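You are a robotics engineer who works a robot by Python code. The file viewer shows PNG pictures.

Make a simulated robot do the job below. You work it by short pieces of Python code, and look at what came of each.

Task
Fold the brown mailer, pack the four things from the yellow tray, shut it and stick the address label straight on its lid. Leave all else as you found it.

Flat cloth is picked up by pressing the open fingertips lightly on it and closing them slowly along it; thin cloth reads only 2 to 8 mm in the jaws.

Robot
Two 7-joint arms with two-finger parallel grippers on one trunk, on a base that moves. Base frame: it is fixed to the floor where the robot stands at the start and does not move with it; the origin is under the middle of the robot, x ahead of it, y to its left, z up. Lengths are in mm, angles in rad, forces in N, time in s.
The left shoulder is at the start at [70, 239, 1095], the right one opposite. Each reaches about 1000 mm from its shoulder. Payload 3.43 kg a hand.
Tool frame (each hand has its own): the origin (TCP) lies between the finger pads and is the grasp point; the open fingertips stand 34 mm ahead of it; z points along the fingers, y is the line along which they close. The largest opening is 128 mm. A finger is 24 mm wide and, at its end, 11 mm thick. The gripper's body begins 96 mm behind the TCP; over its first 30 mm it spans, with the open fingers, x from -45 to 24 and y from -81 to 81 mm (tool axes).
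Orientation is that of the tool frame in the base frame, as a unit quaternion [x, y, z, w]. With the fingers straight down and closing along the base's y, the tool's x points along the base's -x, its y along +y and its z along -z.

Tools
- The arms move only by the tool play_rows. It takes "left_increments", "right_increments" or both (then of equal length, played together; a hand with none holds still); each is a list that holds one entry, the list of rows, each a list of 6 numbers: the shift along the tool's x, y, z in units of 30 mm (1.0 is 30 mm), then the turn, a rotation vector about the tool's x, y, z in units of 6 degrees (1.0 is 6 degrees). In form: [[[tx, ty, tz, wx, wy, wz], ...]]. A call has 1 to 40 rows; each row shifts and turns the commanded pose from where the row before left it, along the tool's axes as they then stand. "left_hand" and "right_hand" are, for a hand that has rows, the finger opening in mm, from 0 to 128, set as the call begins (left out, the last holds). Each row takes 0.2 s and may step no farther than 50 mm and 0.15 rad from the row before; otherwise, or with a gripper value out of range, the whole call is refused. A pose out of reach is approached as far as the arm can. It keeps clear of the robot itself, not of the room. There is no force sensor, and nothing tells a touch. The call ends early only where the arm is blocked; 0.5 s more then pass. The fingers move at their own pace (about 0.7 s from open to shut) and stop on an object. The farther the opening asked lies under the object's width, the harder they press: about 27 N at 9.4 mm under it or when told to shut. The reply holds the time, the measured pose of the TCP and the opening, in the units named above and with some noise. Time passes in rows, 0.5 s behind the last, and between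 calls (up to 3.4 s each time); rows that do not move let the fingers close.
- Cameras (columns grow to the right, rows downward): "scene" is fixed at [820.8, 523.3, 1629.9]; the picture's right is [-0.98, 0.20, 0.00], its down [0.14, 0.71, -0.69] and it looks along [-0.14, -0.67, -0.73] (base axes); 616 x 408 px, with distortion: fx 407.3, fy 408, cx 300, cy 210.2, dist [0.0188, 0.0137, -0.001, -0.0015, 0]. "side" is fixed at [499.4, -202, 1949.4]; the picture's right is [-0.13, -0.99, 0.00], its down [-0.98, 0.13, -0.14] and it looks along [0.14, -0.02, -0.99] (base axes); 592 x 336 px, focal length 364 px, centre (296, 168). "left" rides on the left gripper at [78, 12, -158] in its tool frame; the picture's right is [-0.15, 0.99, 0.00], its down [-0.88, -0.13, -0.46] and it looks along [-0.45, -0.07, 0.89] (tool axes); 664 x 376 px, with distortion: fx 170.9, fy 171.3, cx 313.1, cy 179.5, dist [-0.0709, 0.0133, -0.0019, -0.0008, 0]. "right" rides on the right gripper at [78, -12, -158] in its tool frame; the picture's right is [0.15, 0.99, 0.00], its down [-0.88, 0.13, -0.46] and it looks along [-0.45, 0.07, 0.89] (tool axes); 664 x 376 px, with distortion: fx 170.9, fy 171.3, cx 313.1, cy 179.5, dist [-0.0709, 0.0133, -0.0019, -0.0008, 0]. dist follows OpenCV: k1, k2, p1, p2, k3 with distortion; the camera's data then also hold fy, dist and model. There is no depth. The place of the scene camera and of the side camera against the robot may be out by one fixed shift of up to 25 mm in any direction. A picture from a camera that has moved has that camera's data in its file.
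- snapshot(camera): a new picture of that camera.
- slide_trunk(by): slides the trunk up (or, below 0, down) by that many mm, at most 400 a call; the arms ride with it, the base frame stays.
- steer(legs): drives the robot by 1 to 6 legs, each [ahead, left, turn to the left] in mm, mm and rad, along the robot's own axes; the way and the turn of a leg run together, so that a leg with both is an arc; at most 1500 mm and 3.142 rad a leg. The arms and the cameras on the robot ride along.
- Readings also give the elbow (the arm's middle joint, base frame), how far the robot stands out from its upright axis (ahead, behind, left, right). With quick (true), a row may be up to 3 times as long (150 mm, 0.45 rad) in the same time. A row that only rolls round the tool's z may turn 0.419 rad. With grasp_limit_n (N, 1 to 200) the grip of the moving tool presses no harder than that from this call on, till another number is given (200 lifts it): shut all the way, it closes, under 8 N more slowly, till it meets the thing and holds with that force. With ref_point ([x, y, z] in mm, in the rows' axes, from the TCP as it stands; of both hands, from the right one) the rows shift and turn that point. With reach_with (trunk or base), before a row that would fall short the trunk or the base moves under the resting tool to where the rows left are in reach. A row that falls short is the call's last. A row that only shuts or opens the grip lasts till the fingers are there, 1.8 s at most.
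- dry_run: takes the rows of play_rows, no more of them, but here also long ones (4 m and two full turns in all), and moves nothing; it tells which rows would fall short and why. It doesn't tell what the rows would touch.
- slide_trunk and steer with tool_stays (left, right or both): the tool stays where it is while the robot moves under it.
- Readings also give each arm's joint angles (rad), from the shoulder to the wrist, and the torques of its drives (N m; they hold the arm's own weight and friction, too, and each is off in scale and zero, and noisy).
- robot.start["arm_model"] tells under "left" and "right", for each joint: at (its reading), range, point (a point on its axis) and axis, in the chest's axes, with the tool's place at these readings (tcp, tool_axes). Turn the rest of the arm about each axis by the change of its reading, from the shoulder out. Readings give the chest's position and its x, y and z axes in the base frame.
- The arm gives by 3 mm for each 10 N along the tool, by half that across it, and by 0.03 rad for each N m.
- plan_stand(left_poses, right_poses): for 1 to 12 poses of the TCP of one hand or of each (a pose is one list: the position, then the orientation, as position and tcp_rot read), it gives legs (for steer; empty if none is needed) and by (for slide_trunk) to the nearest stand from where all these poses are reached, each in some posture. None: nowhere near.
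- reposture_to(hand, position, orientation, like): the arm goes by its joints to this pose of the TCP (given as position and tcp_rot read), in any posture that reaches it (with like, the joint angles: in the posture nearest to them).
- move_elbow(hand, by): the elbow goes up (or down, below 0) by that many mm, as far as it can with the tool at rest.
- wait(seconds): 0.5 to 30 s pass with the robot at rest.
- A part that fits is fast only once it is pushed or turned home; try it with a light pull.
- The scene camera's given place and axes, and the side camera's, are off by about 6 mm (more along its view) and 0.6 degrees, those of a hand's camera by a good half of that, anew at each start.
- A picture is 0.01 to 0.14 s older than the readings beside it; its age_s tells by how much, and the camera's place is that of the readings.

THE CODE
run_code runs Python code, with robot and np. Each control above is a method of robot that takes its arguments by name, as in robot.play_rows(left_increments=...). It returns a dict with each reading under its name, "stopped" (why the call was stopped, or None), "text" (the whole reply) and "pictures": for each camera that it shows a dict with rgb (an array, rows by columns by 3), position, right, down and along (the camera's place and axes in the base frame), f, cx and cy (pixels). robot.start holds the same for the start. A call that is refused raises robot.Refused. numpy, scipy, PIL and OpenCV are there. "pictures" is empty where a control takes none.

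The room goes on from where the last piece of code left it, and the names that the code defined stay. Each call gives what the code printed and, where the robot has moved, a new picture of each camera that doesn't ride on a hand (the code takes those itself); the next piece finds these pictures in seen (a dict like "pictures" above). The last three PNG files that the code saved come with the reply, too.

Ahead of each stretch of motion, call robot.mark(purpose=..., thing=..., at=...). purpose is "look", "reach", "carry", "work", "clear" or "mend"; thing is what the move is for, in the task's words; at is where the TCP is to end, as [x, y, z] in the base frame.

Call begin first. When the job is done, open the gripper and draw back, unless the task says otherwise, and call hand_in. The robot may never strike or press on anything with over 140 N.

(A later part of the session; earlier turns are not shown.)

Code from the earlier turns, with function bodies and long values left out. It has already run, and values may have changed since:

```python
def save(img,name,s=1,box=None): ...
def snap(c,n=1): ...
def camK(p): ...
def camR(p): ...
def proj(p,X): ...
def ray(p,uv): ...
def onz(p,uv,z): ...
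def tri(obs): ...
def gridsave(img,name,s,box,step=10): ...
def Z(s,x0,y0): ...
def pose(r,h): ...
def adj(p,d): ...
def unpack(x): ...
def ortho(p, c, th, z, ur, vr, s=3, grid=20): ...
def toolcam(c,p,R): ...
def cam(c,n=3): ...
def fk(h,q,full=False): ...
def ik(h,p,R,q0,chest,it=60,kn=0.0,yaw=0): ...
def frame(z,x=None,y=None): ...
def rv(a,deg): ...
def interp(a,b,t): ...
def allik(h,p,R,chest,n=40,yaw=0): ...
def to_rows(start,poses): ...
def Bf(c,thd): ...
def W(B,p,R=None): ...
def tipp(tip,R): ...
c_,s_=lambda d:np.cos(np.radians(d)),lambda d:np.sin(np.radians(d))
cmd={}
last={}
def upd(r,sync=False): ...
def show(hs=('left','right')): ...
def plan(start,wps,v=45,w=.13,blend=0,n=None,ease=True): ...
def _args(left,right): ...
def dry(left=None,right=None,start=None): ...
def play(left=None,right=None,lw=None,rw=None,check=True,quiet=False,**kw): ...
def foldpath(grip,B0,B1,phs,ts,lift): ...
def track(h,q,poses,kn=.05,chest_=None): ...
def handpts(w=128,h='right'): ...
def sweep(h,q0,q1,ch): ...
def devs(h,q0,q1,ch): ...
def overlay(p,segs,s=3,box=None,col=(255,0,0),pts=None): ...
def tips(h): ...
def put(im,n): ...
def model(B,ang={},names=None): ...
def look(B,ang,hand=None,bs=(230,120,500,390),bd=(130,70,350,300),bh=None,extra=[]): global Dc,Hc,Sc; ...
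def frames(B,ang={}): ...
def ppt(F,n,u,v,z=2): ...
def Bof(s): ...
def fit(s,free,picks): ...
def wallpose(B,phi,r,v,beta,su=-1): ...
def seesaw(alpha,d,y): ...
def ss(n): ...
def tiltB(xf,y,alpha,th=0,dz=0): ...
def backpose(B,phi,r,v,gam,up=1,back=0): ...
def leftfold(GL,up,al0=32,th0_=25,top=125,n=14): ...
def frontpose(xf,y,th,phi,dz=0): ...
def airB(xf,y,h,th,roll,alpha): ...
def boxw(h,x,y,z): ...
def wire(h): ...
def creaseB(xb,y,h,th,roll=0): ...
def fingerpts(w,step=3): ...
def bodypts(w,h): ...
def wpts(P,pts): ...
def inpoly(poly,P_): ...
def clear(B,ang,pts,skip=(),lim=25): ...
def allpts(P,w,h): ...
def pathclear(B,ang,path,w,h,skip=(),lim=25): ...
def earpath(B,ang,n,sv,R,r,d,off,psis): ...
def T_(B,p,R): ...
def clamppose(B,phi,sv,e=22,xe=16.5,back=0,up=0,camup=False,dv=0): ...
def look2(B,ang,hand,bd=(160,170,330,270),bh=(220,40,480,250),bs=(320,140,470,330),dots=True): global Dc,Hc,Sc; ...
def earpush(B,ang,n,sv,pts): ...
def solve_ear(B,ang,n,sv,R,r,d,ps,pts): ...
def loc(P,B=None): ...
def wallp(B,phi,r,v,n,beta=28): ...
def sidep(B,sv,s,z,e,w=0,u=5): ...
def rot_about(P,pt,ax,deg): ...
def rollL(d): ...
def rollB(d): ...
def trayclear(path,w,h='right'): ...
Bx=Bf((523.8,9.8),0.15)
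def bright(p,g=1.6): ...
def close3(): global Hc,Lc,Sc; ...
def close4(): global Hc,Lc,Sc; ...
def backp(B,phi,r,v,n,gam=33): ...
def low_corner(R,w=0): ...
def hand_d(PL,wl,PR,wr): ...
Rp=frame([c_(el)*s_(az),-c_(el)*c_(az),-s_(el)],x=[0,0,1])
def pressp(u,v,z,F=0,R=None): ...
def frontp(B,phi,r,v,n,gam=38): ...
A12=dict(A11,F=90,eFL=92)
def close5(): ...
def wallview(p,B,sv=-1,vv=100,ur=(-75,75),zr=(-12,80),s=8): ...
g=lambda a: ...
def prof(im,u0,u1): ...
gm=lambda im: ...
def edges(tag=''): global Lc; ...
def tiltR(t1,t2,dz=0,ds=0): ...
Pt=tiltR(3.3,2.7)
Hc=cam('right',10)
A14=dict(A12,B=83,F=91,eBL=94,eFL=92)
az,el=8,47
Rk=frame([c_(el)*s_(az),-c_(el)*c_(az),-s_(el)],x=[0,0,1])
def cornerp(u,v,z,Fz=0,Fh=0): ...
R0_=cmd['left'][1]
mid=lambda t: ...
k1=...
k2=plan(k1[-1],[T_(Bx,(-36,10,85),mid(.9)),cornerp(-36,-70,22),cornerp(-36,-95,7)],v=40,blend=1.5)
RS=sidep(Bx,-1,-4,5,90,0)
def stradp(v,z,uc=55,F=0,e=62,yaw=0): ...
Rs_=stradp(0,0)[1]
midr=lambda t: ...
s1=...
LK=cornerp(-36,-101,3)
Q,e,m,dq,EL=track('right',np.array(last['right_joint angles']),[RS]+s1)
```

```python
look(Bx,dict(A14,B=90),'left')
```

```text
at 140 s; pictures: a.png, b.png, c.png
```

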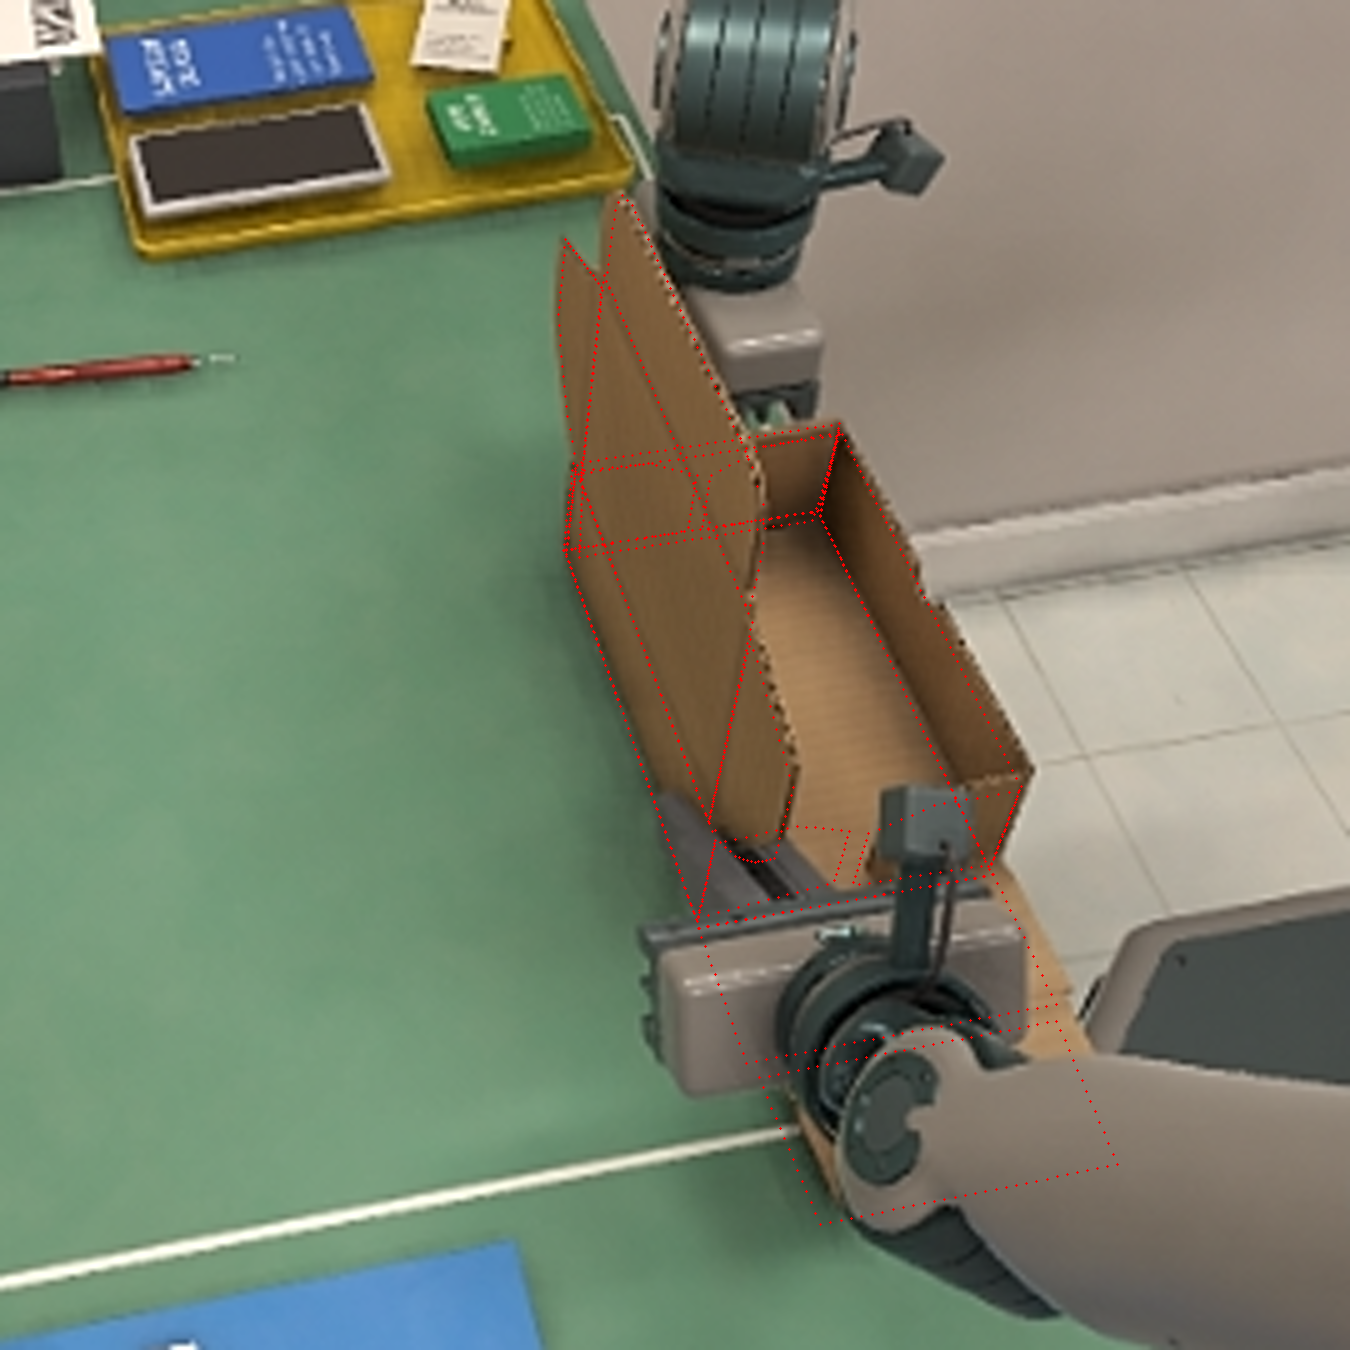

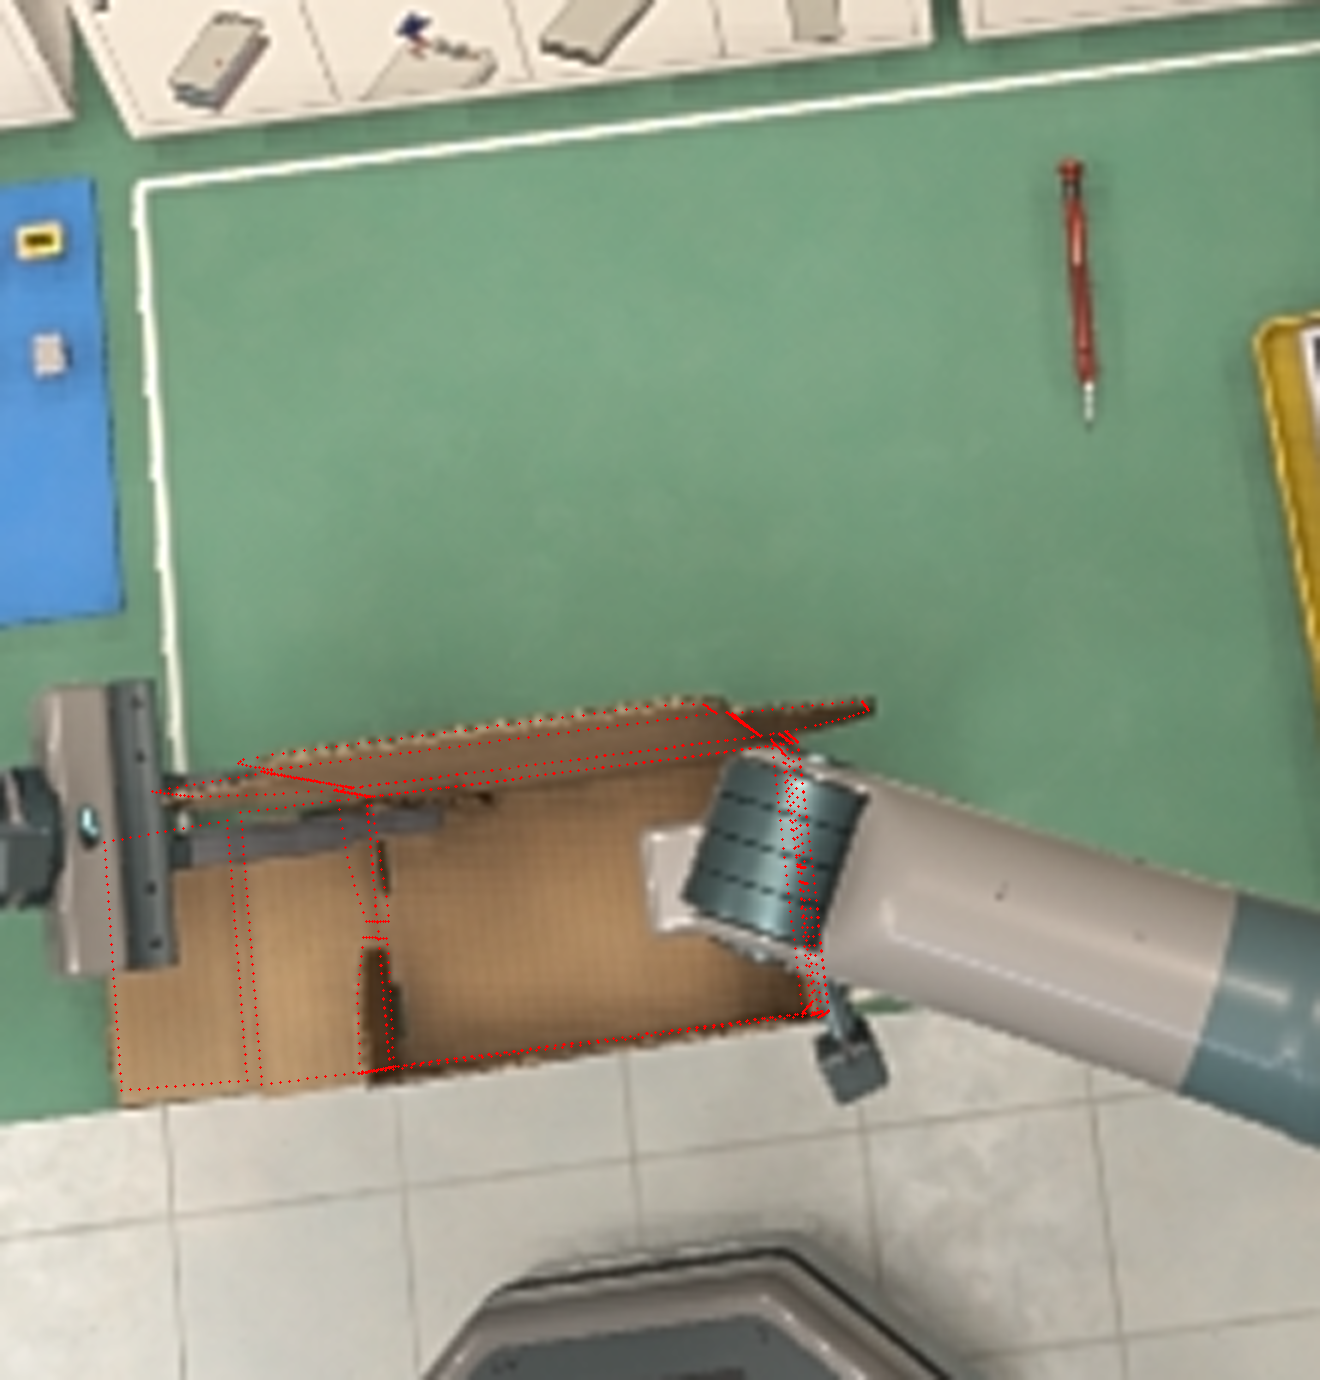

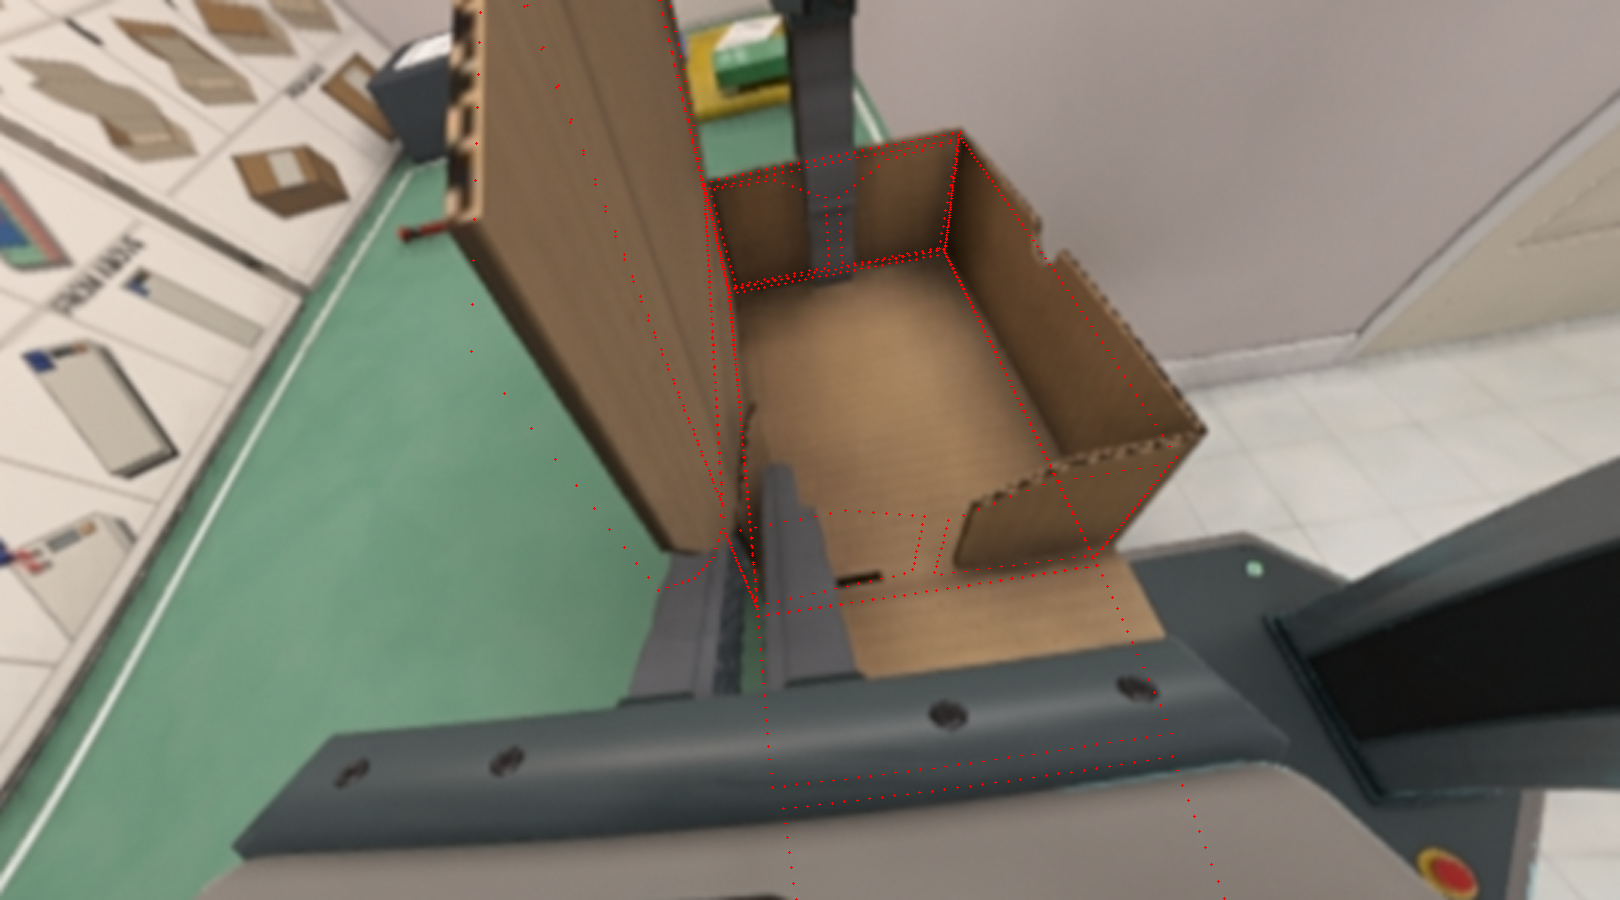

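```python
print(np.round(Rp,2)); print('RS',loc(RS),np.round(RS[1],2)); print('cmdR',loc(cmd['right']),'cmdL',loc(cmd['left']),np.round(cmd['left'][1],2))
print([ (loc(p)) for p in k1[::2]]); print([ (loc(p)) for p in k2[::2]])
def twistR(t1,t2,z=9,dz=0,vc=-105.2,u=5):
    R=frame([0,-s_(t1),-c_(t1)],x=[-1,0,0]); tcp=np.array([u,vc,z+34*c_(t1)+dz])
    return W(Bx,tcp,rv([1,0,0],-t2)@R)
PRa=twistR(2.5,0); print(loc(PRa))
A90=dict(A14,B=90)
from scipy.spatial import cKDTree
tr=cKDTree(allpts(PRa,10.4,'right'))
res=[]
for e in range(35,75,5):
  for az_ in range(-40,61,10):
    for roll in range(-90,91,15):
      for u in (-52,-42,-32):
        zz=np.array([s_(az_)*c_(e),-c_(az_)*c_(e),-s_(e)])
        R=frame(zz,x=[0,0,1])@rv([0,0,1],roll)
        P=T_(Bx,np.array([u,-100.5,68]),R)
        X=allpts(P,0,'left'); d=tr.query(X)[0].min()
        if d<10: continue
        c=clear(Bx,A90,X,skip=('iR','oR','eFR','eBR','F'),lim=12)
        if c: continue
        res.append((e,az_,roll,u,round(d,1)))
res.sort(key=lambda r:(-r[0],-r[4])); 
for e in range(70,30,-5): print([r for r in res if r[0]==e][:12])
```

```text
[[ 0.4  -0.82  0.41]
 [-0.57 -0.57 -0.59]
 [ 0.72 -0.   -0.69]]
RS [   5.  -104.5    5. ] [[-1. -0. -0.]
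 [-0.  1.  0.]
 [ 0.  0. -1.]]
cmdR [   5.  -103.4  -10. ] cmdL [62.4 68.  25.5] [[-0.02 -1.    0.02]
 [-0.54 -0.   -0.84]
 [ 0.84 -0.03 -0.54]]
[array([62.4, 76.8, 26.7]), array([ 62.6, 120. ,  37.8]), array([ 28.4, 132.3,  71.1]), array([ -2.1, 109.9,  92.1])]
[array([-11.3,  93.7,  94.7]), array([-28. ,  36.9,  88.1]), array([-36. , -26.7,  56.7]), array([-36. , -76.5,  20.8])]
[   5.  -106.7    9. ]
[]
[(65, 40, 30, -52, np.float64(13.2))]
[(60, 40, 30, -52, np.float64(21.6)), (60, 40, 15, -52, np.float64(18.4)), (60, 40, 45, -52, np.float64(17.0)), (60, 30, 15, -52, np.float64(16.1)), (60, 50, 30, -52, np.float64(15.6)), (60, 50, 45, -52, np.float64(15.5)), (60, 30, 30, -52, np.float64(14.8)), (60, 40, 30, -42, np.float64(14.2)), (60, 50, 45, -42, np.float64(14.1)), (60, 40, 15, -42, np.float64(14.0)), (60, 50, 15, -52, np.float64(13.4)), (60, 30, 15, -42, np.float64(13.3))]
[(55, 40, 30, -52, np.float64(29.2)), (55, 40, 45, -52, np.float64(27.2)), (55, 40, 15, -52, np.float64(26.3)), (55, 50, 30, -52, np.float64(24.3)), (55, 50, 15, -52, np.float64(23.0)), (55, 50, 45, -52, np.float64(23.0)), (55, 50, 45, -42, np.float64(21.5)), (55, 40, 0, -52, np.float64(21.2)), (55, 40, 30, -42, np.float64(21.0)), (55, 40, 45, -42, np.float64(20.8)), (55, 50, 30, -42, np.float64(20.6)), (55, 30, 0, -52, np.float64(19.9))]
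[(50, 40, 30, -52, np.float64(34.5)), (50, 50, 30, -52, np.float64(33.6)), (50, 40, 45, -52, np.float64(32.9)), (50, 40, 15, -52, np.float64(32.5)), (50, 50, 15, -52, np.float64(31.9)), (50, 50, 45, -52, np.float64(31.3)), (50, 40, 0, -52, np.float64(30.7)), (50, 50, 0, -52, np.float64(29.9)), (50, 60, 15, -52, np.float64(29.0)), (50, 30, 0, -52, np.float64(28.6)), (50, 60, 30, -52, np.float64(28.0)), (50, 10, -75, -52, np.float64(27.8))]
[(45, 40, 30, -52, np.float64(35.2)), (45, 50, 45, -52, np.float64(35.0)), (45, 50, 30, -52, np.float64(34.4)), (45, 60, 30, -52, np.float64(33.9)), (45, 20, -75, -52, np.float64(33.3)), (45, 40, 15, -52, np.float64(33.1)), (45, 40, 45, -52, np.float64(32.9)), (45, 60, 45, -52, np.float64(32.9)), (45, 50, 15, -52, np.float64(32.5)), (45, 60, -15, -52, np.float64(32.4)), (45, 60, 15, -52, np.float64(32.4)), (45, 60, 0, -52, np.float64(32.3))]
[(40, 60, 45, -52, np.float64(36.4)), (40, 40, 30, -52, np.float64(35.2)), (40, 50, 30, -52, np.float64(35.2)), (40, 50, 45, -52, np.float64(35.0)), (40, 60, 30, -52, np.float64(34.7)), (40, 60, -30, -52, np.float64(34.6)), (40, 30, 15, -52, np.float64(34.1)), (40, 40, 15, -52, np.float64(33.6)), (40, 30, -75, -52, np.float64(33.4)), (40, 60, -15, -52, np.float64(33.3)), (40, 50, 15, -52, np.float64(33.2)), (40, 60, 15, -52, np.float64(33.2))]
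[(35, 60, 45, -52, np.float64(37.2)), (35, 50, 30, -52, np.float64(36.1)), (35, 60, 30, -52, np.float64(35.5)), (35, 60, 60, -52, np.float64(35.4)), (35, 50, -60, -52, np.float64(35.3)), (35, 40, 30, -52, np.float64(35.0)), (35, 50, 45, -52, np.float64(35.0)), (35, 60, -30, -52, np.float64(34.9)), (35, 30, 15, -52, np.float64(34.7)), (35, 60, -45, -52, np.float64(34.7)), (35, 50, -45, -52, np.float64(34.3)), (35, 40, -60, -52, np.float64(34.2))]
at 140 s; pictures: none, as the robot has not moved
```

```python
H0=cam('left',8)
robot.mark(purpose='work',thing='right inner wall of the mailer',at=list(map(float,twistR(2.5,0,6)[0])))
play(right=plan(cmd['right'],[RS],v=8,w=.05),quiet=True)
play(right=plan(cmd['right'],[twistR(2.5,0,18,vc=-104.5)],v=6,w=.03),rw=15)
H1=cam('left',8)
play(right=plan(cmd['right'],[twistR(2.5,2.7,17)],v=3,w=.015,n=4),rw=0,grasp_limit_n=200)
H2=cam('left',8)
def wv(ps,name='c',B=None,sv=-1):
    ims=[bright(wallview(p,B or Bx,sv,s=6)[0]) if False else np.clip(wallview(p,B or Bx,sv,s=6)[0].astype(float)*2.2,0,255).astype(np.uint8) for p in ps]
    put(np.vstack(ims),name)
wv([H0,H1,H2])
```

```text
right tip [528.97 -96.73 865.83] err [-0.17 -0.61 -0.87] rot [ 0.09 -0.11 -0.15] w 15.0 q [ 1.38  0.71 -1.85  1.85  1.28 -1.27  1.22] elb [380.7, -366.9, 1256.3]
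t 143.6 chest [-20.7, 124.4, 1334.3]
right tip [527.55 -98.34 867.65] err [-1.48 -1.11  1.93] rot [2.11 0.16 0.87] w 8.9 q [ 1.38  0.7  -1.85  1.85  1.28 -1.28  1.2 ] elb [381.9, -364.9, 1257.4]
t 144.6 chest [-21.0, 124.6, 1332.8]
at 145 s; pictures: scene, side, c.png
```

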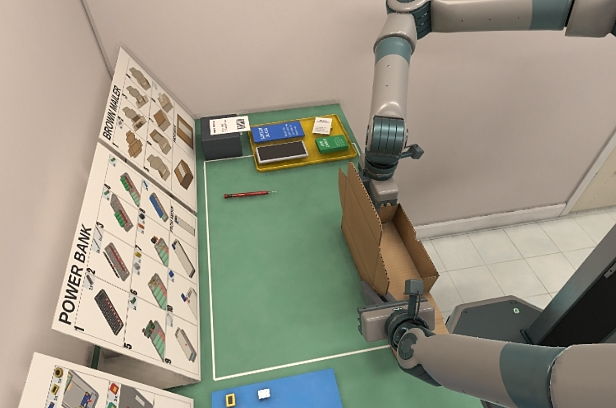

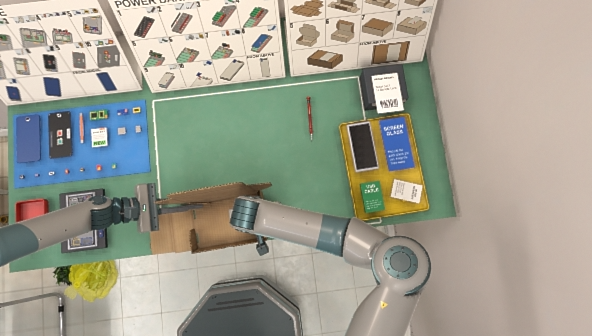

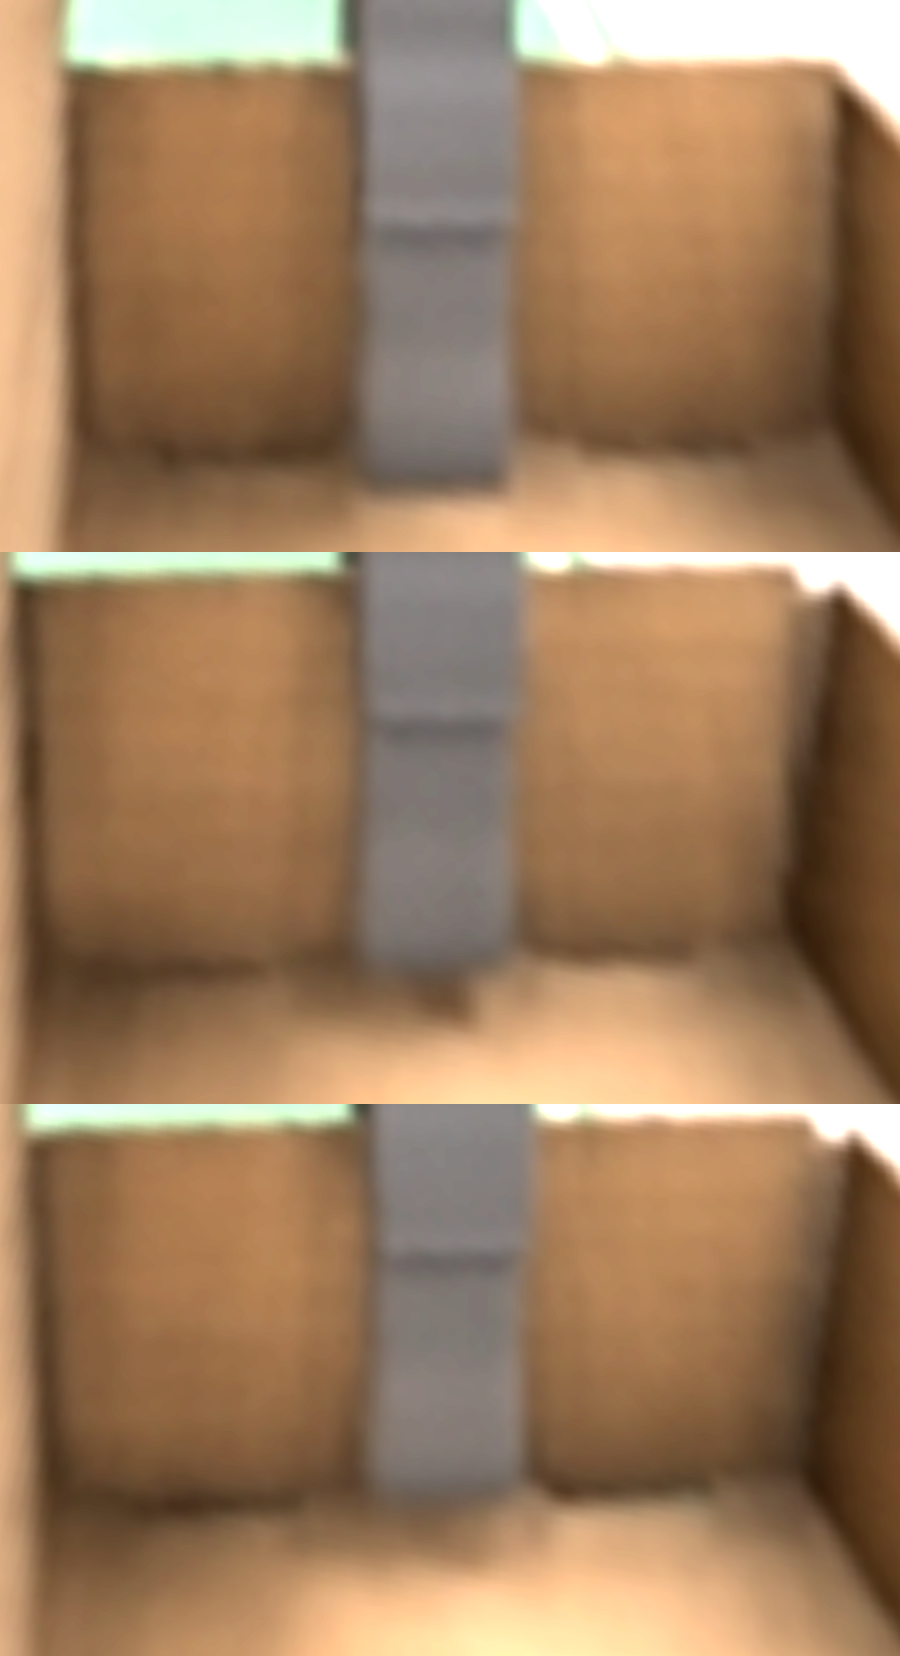

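```python
look(Bx,dict(A14,B=90),'left',bh=(230,10,480,230))
```

```text
at 145 s; pictures: a.png, b.png, c.png
```

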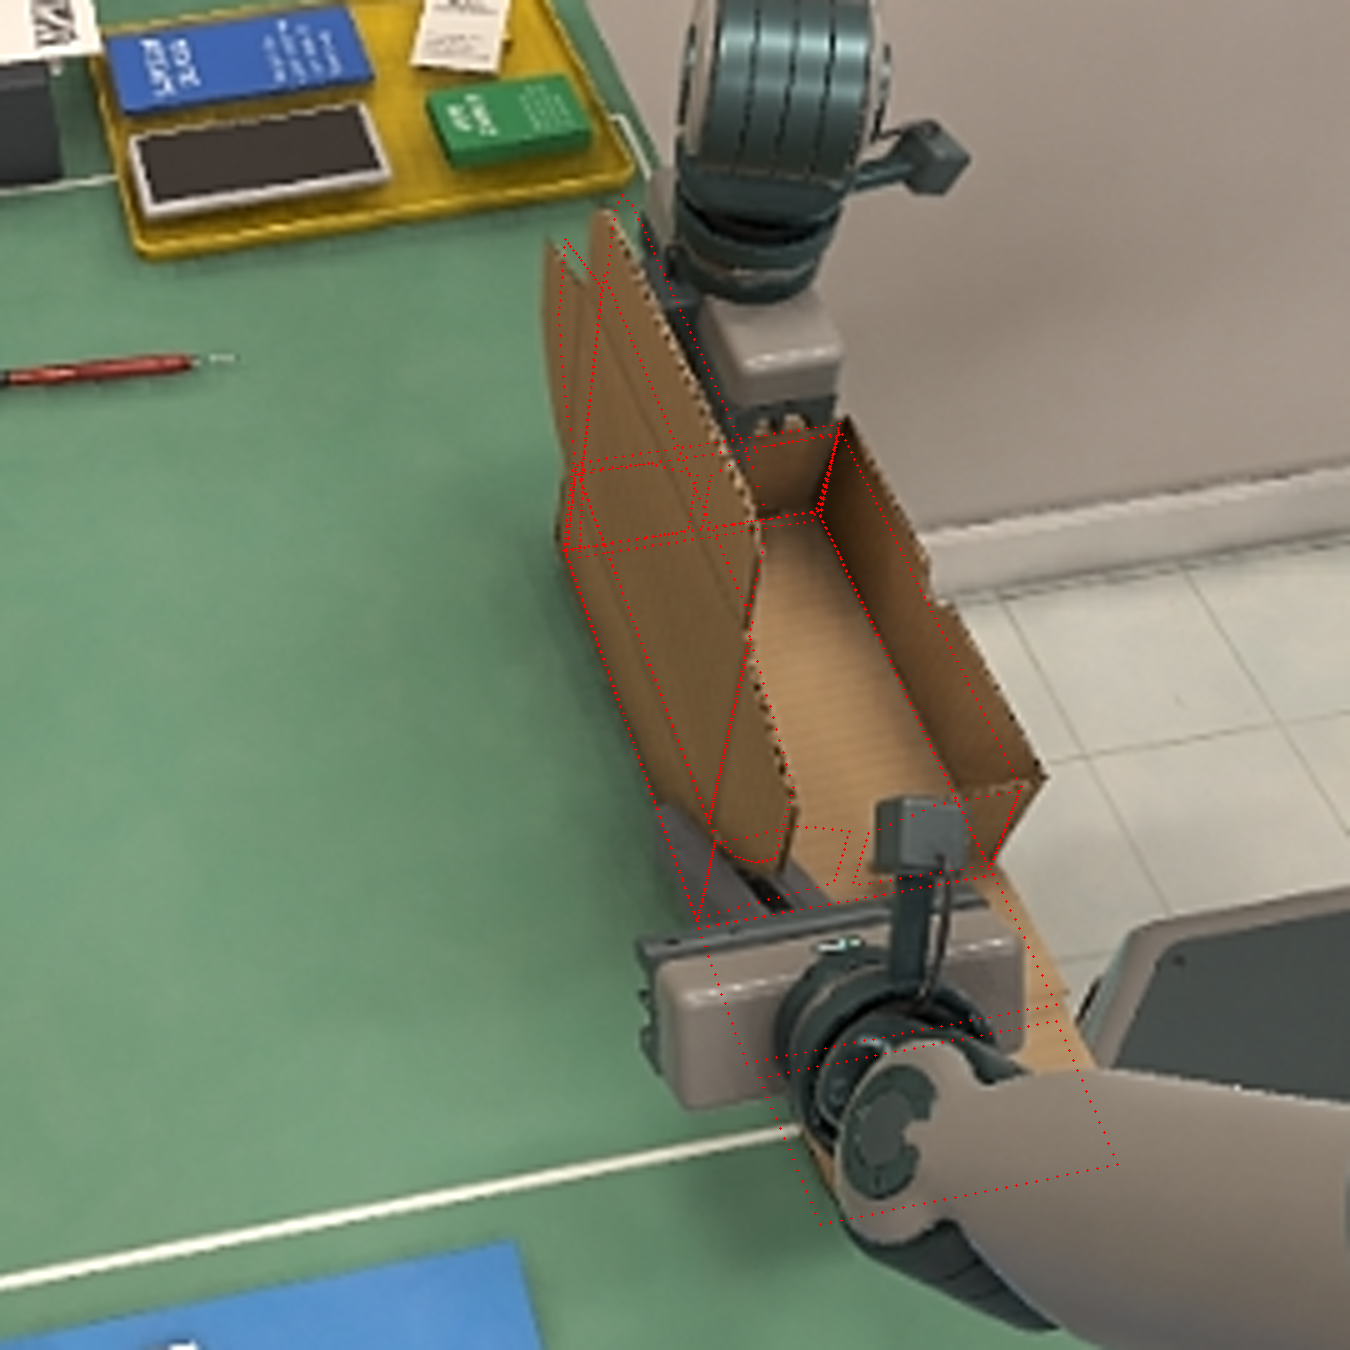

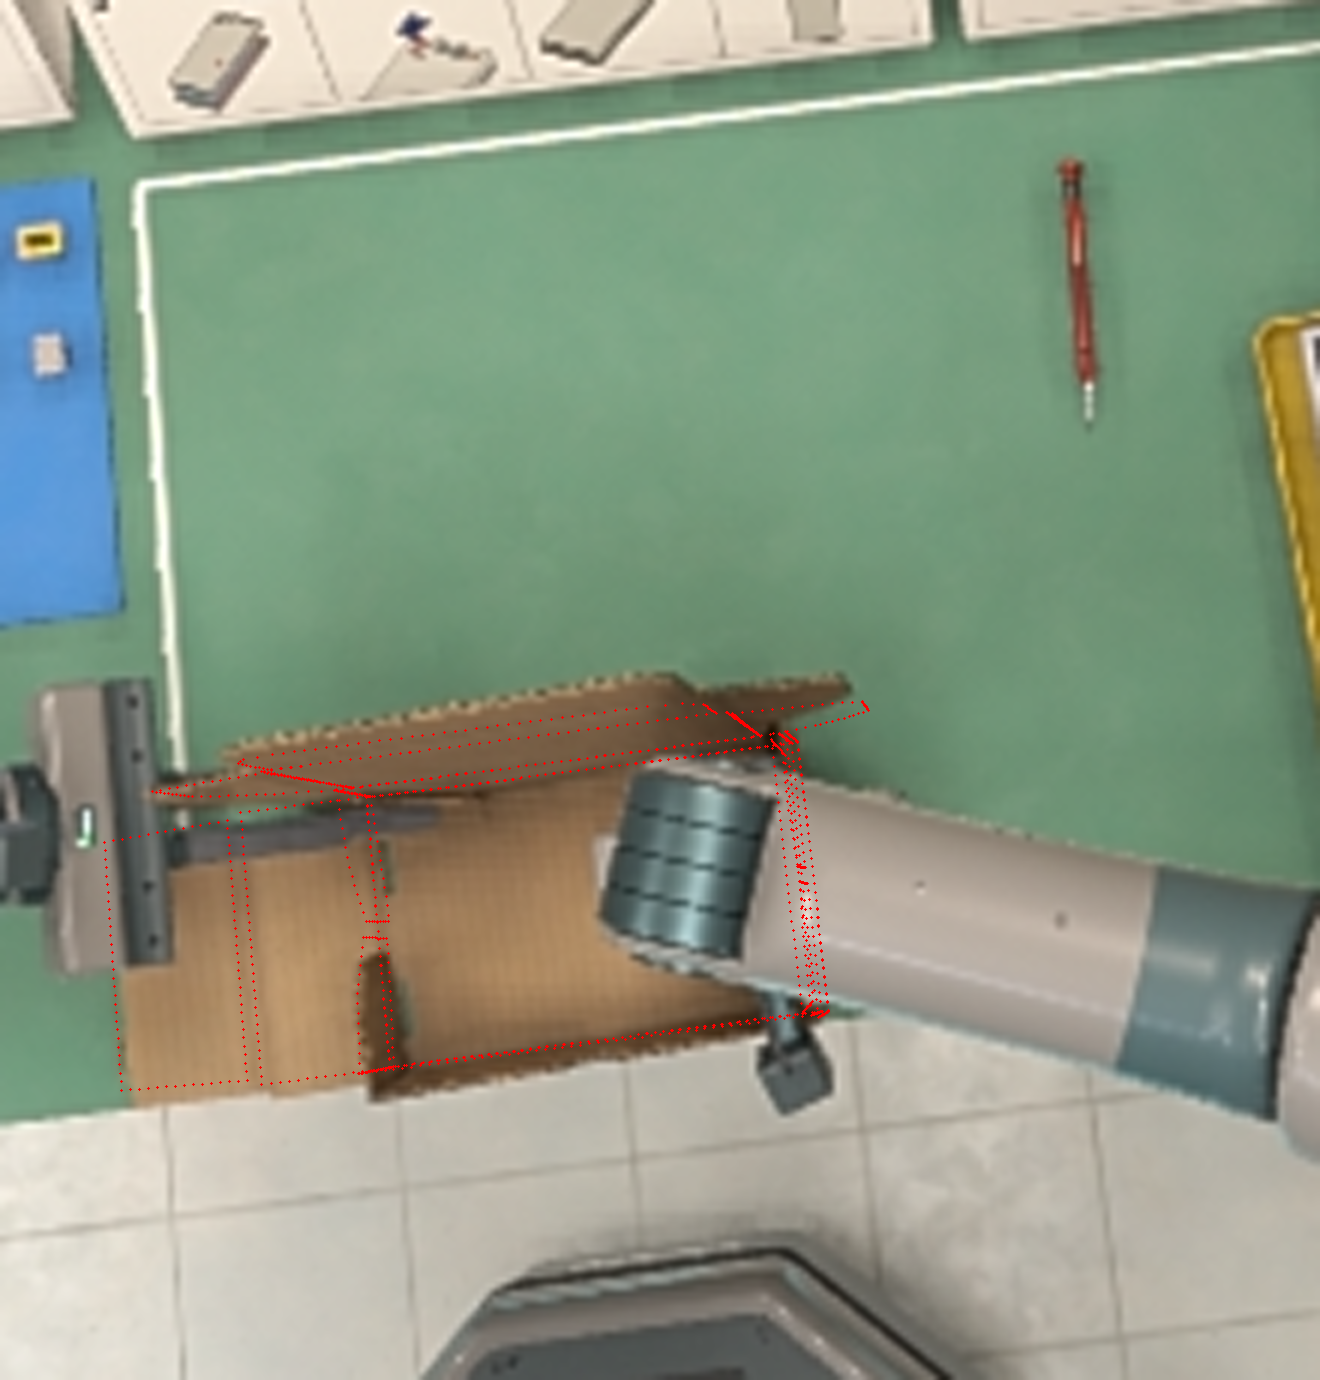

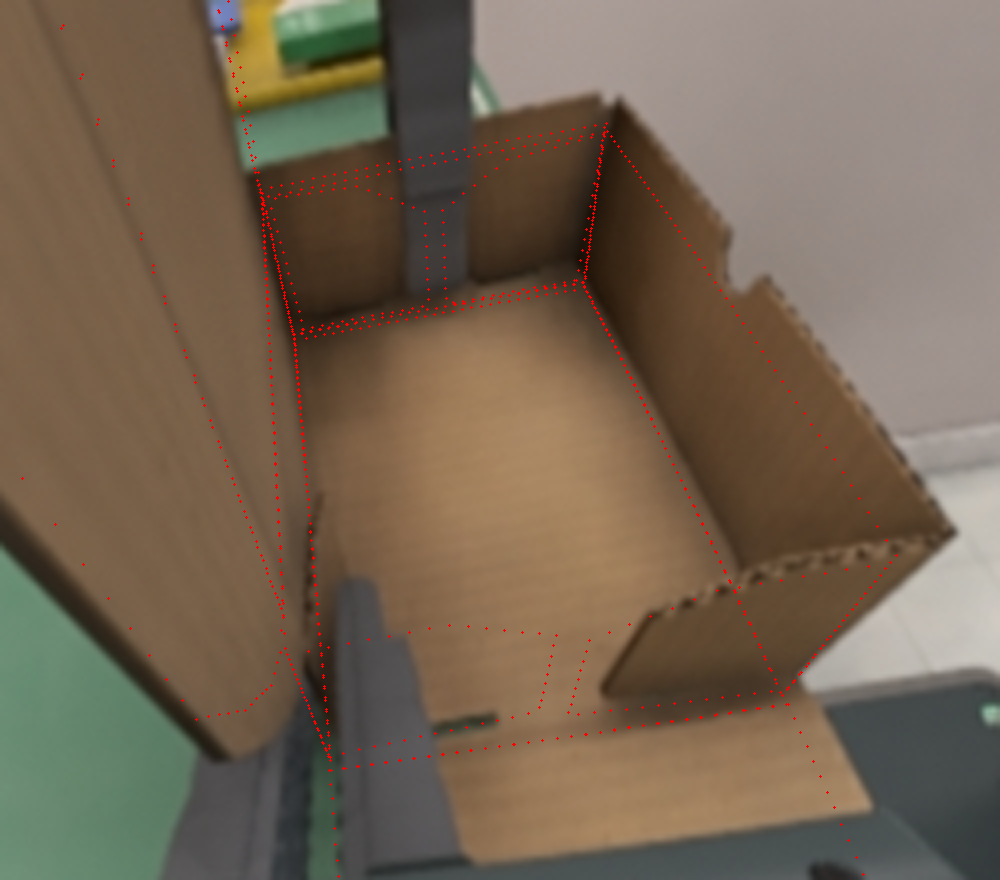

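```python
robot.mark(purpose='work',thing='right inner wall of the mailer',at=list(map(float,twistR(2.5,0,6)[0])))
play(right=plan(cmd['right'],[twistR(2.5,3.2,5,-13)],v=4,w=.02))
H3=cam('left',8)
wv([H0,H2,H3]); look(Bx,dict(A14,B=90),None)
```

```text
right tip [528.85 -99.   854.65] err [-0.38 -1.71 13.93] rot [ 2.49 -0.19  0.55] w 11.7 q [ 1.37  0.69 -1.87  1.82  1.27 -1.25  1.2 ] elb [384.3, -364.6, 1255.8]
t 146.7 chest [-25.1, 124.9, 1336.2]
at 147 s; pictures: scene, side, c.png, a.png, b.png
```

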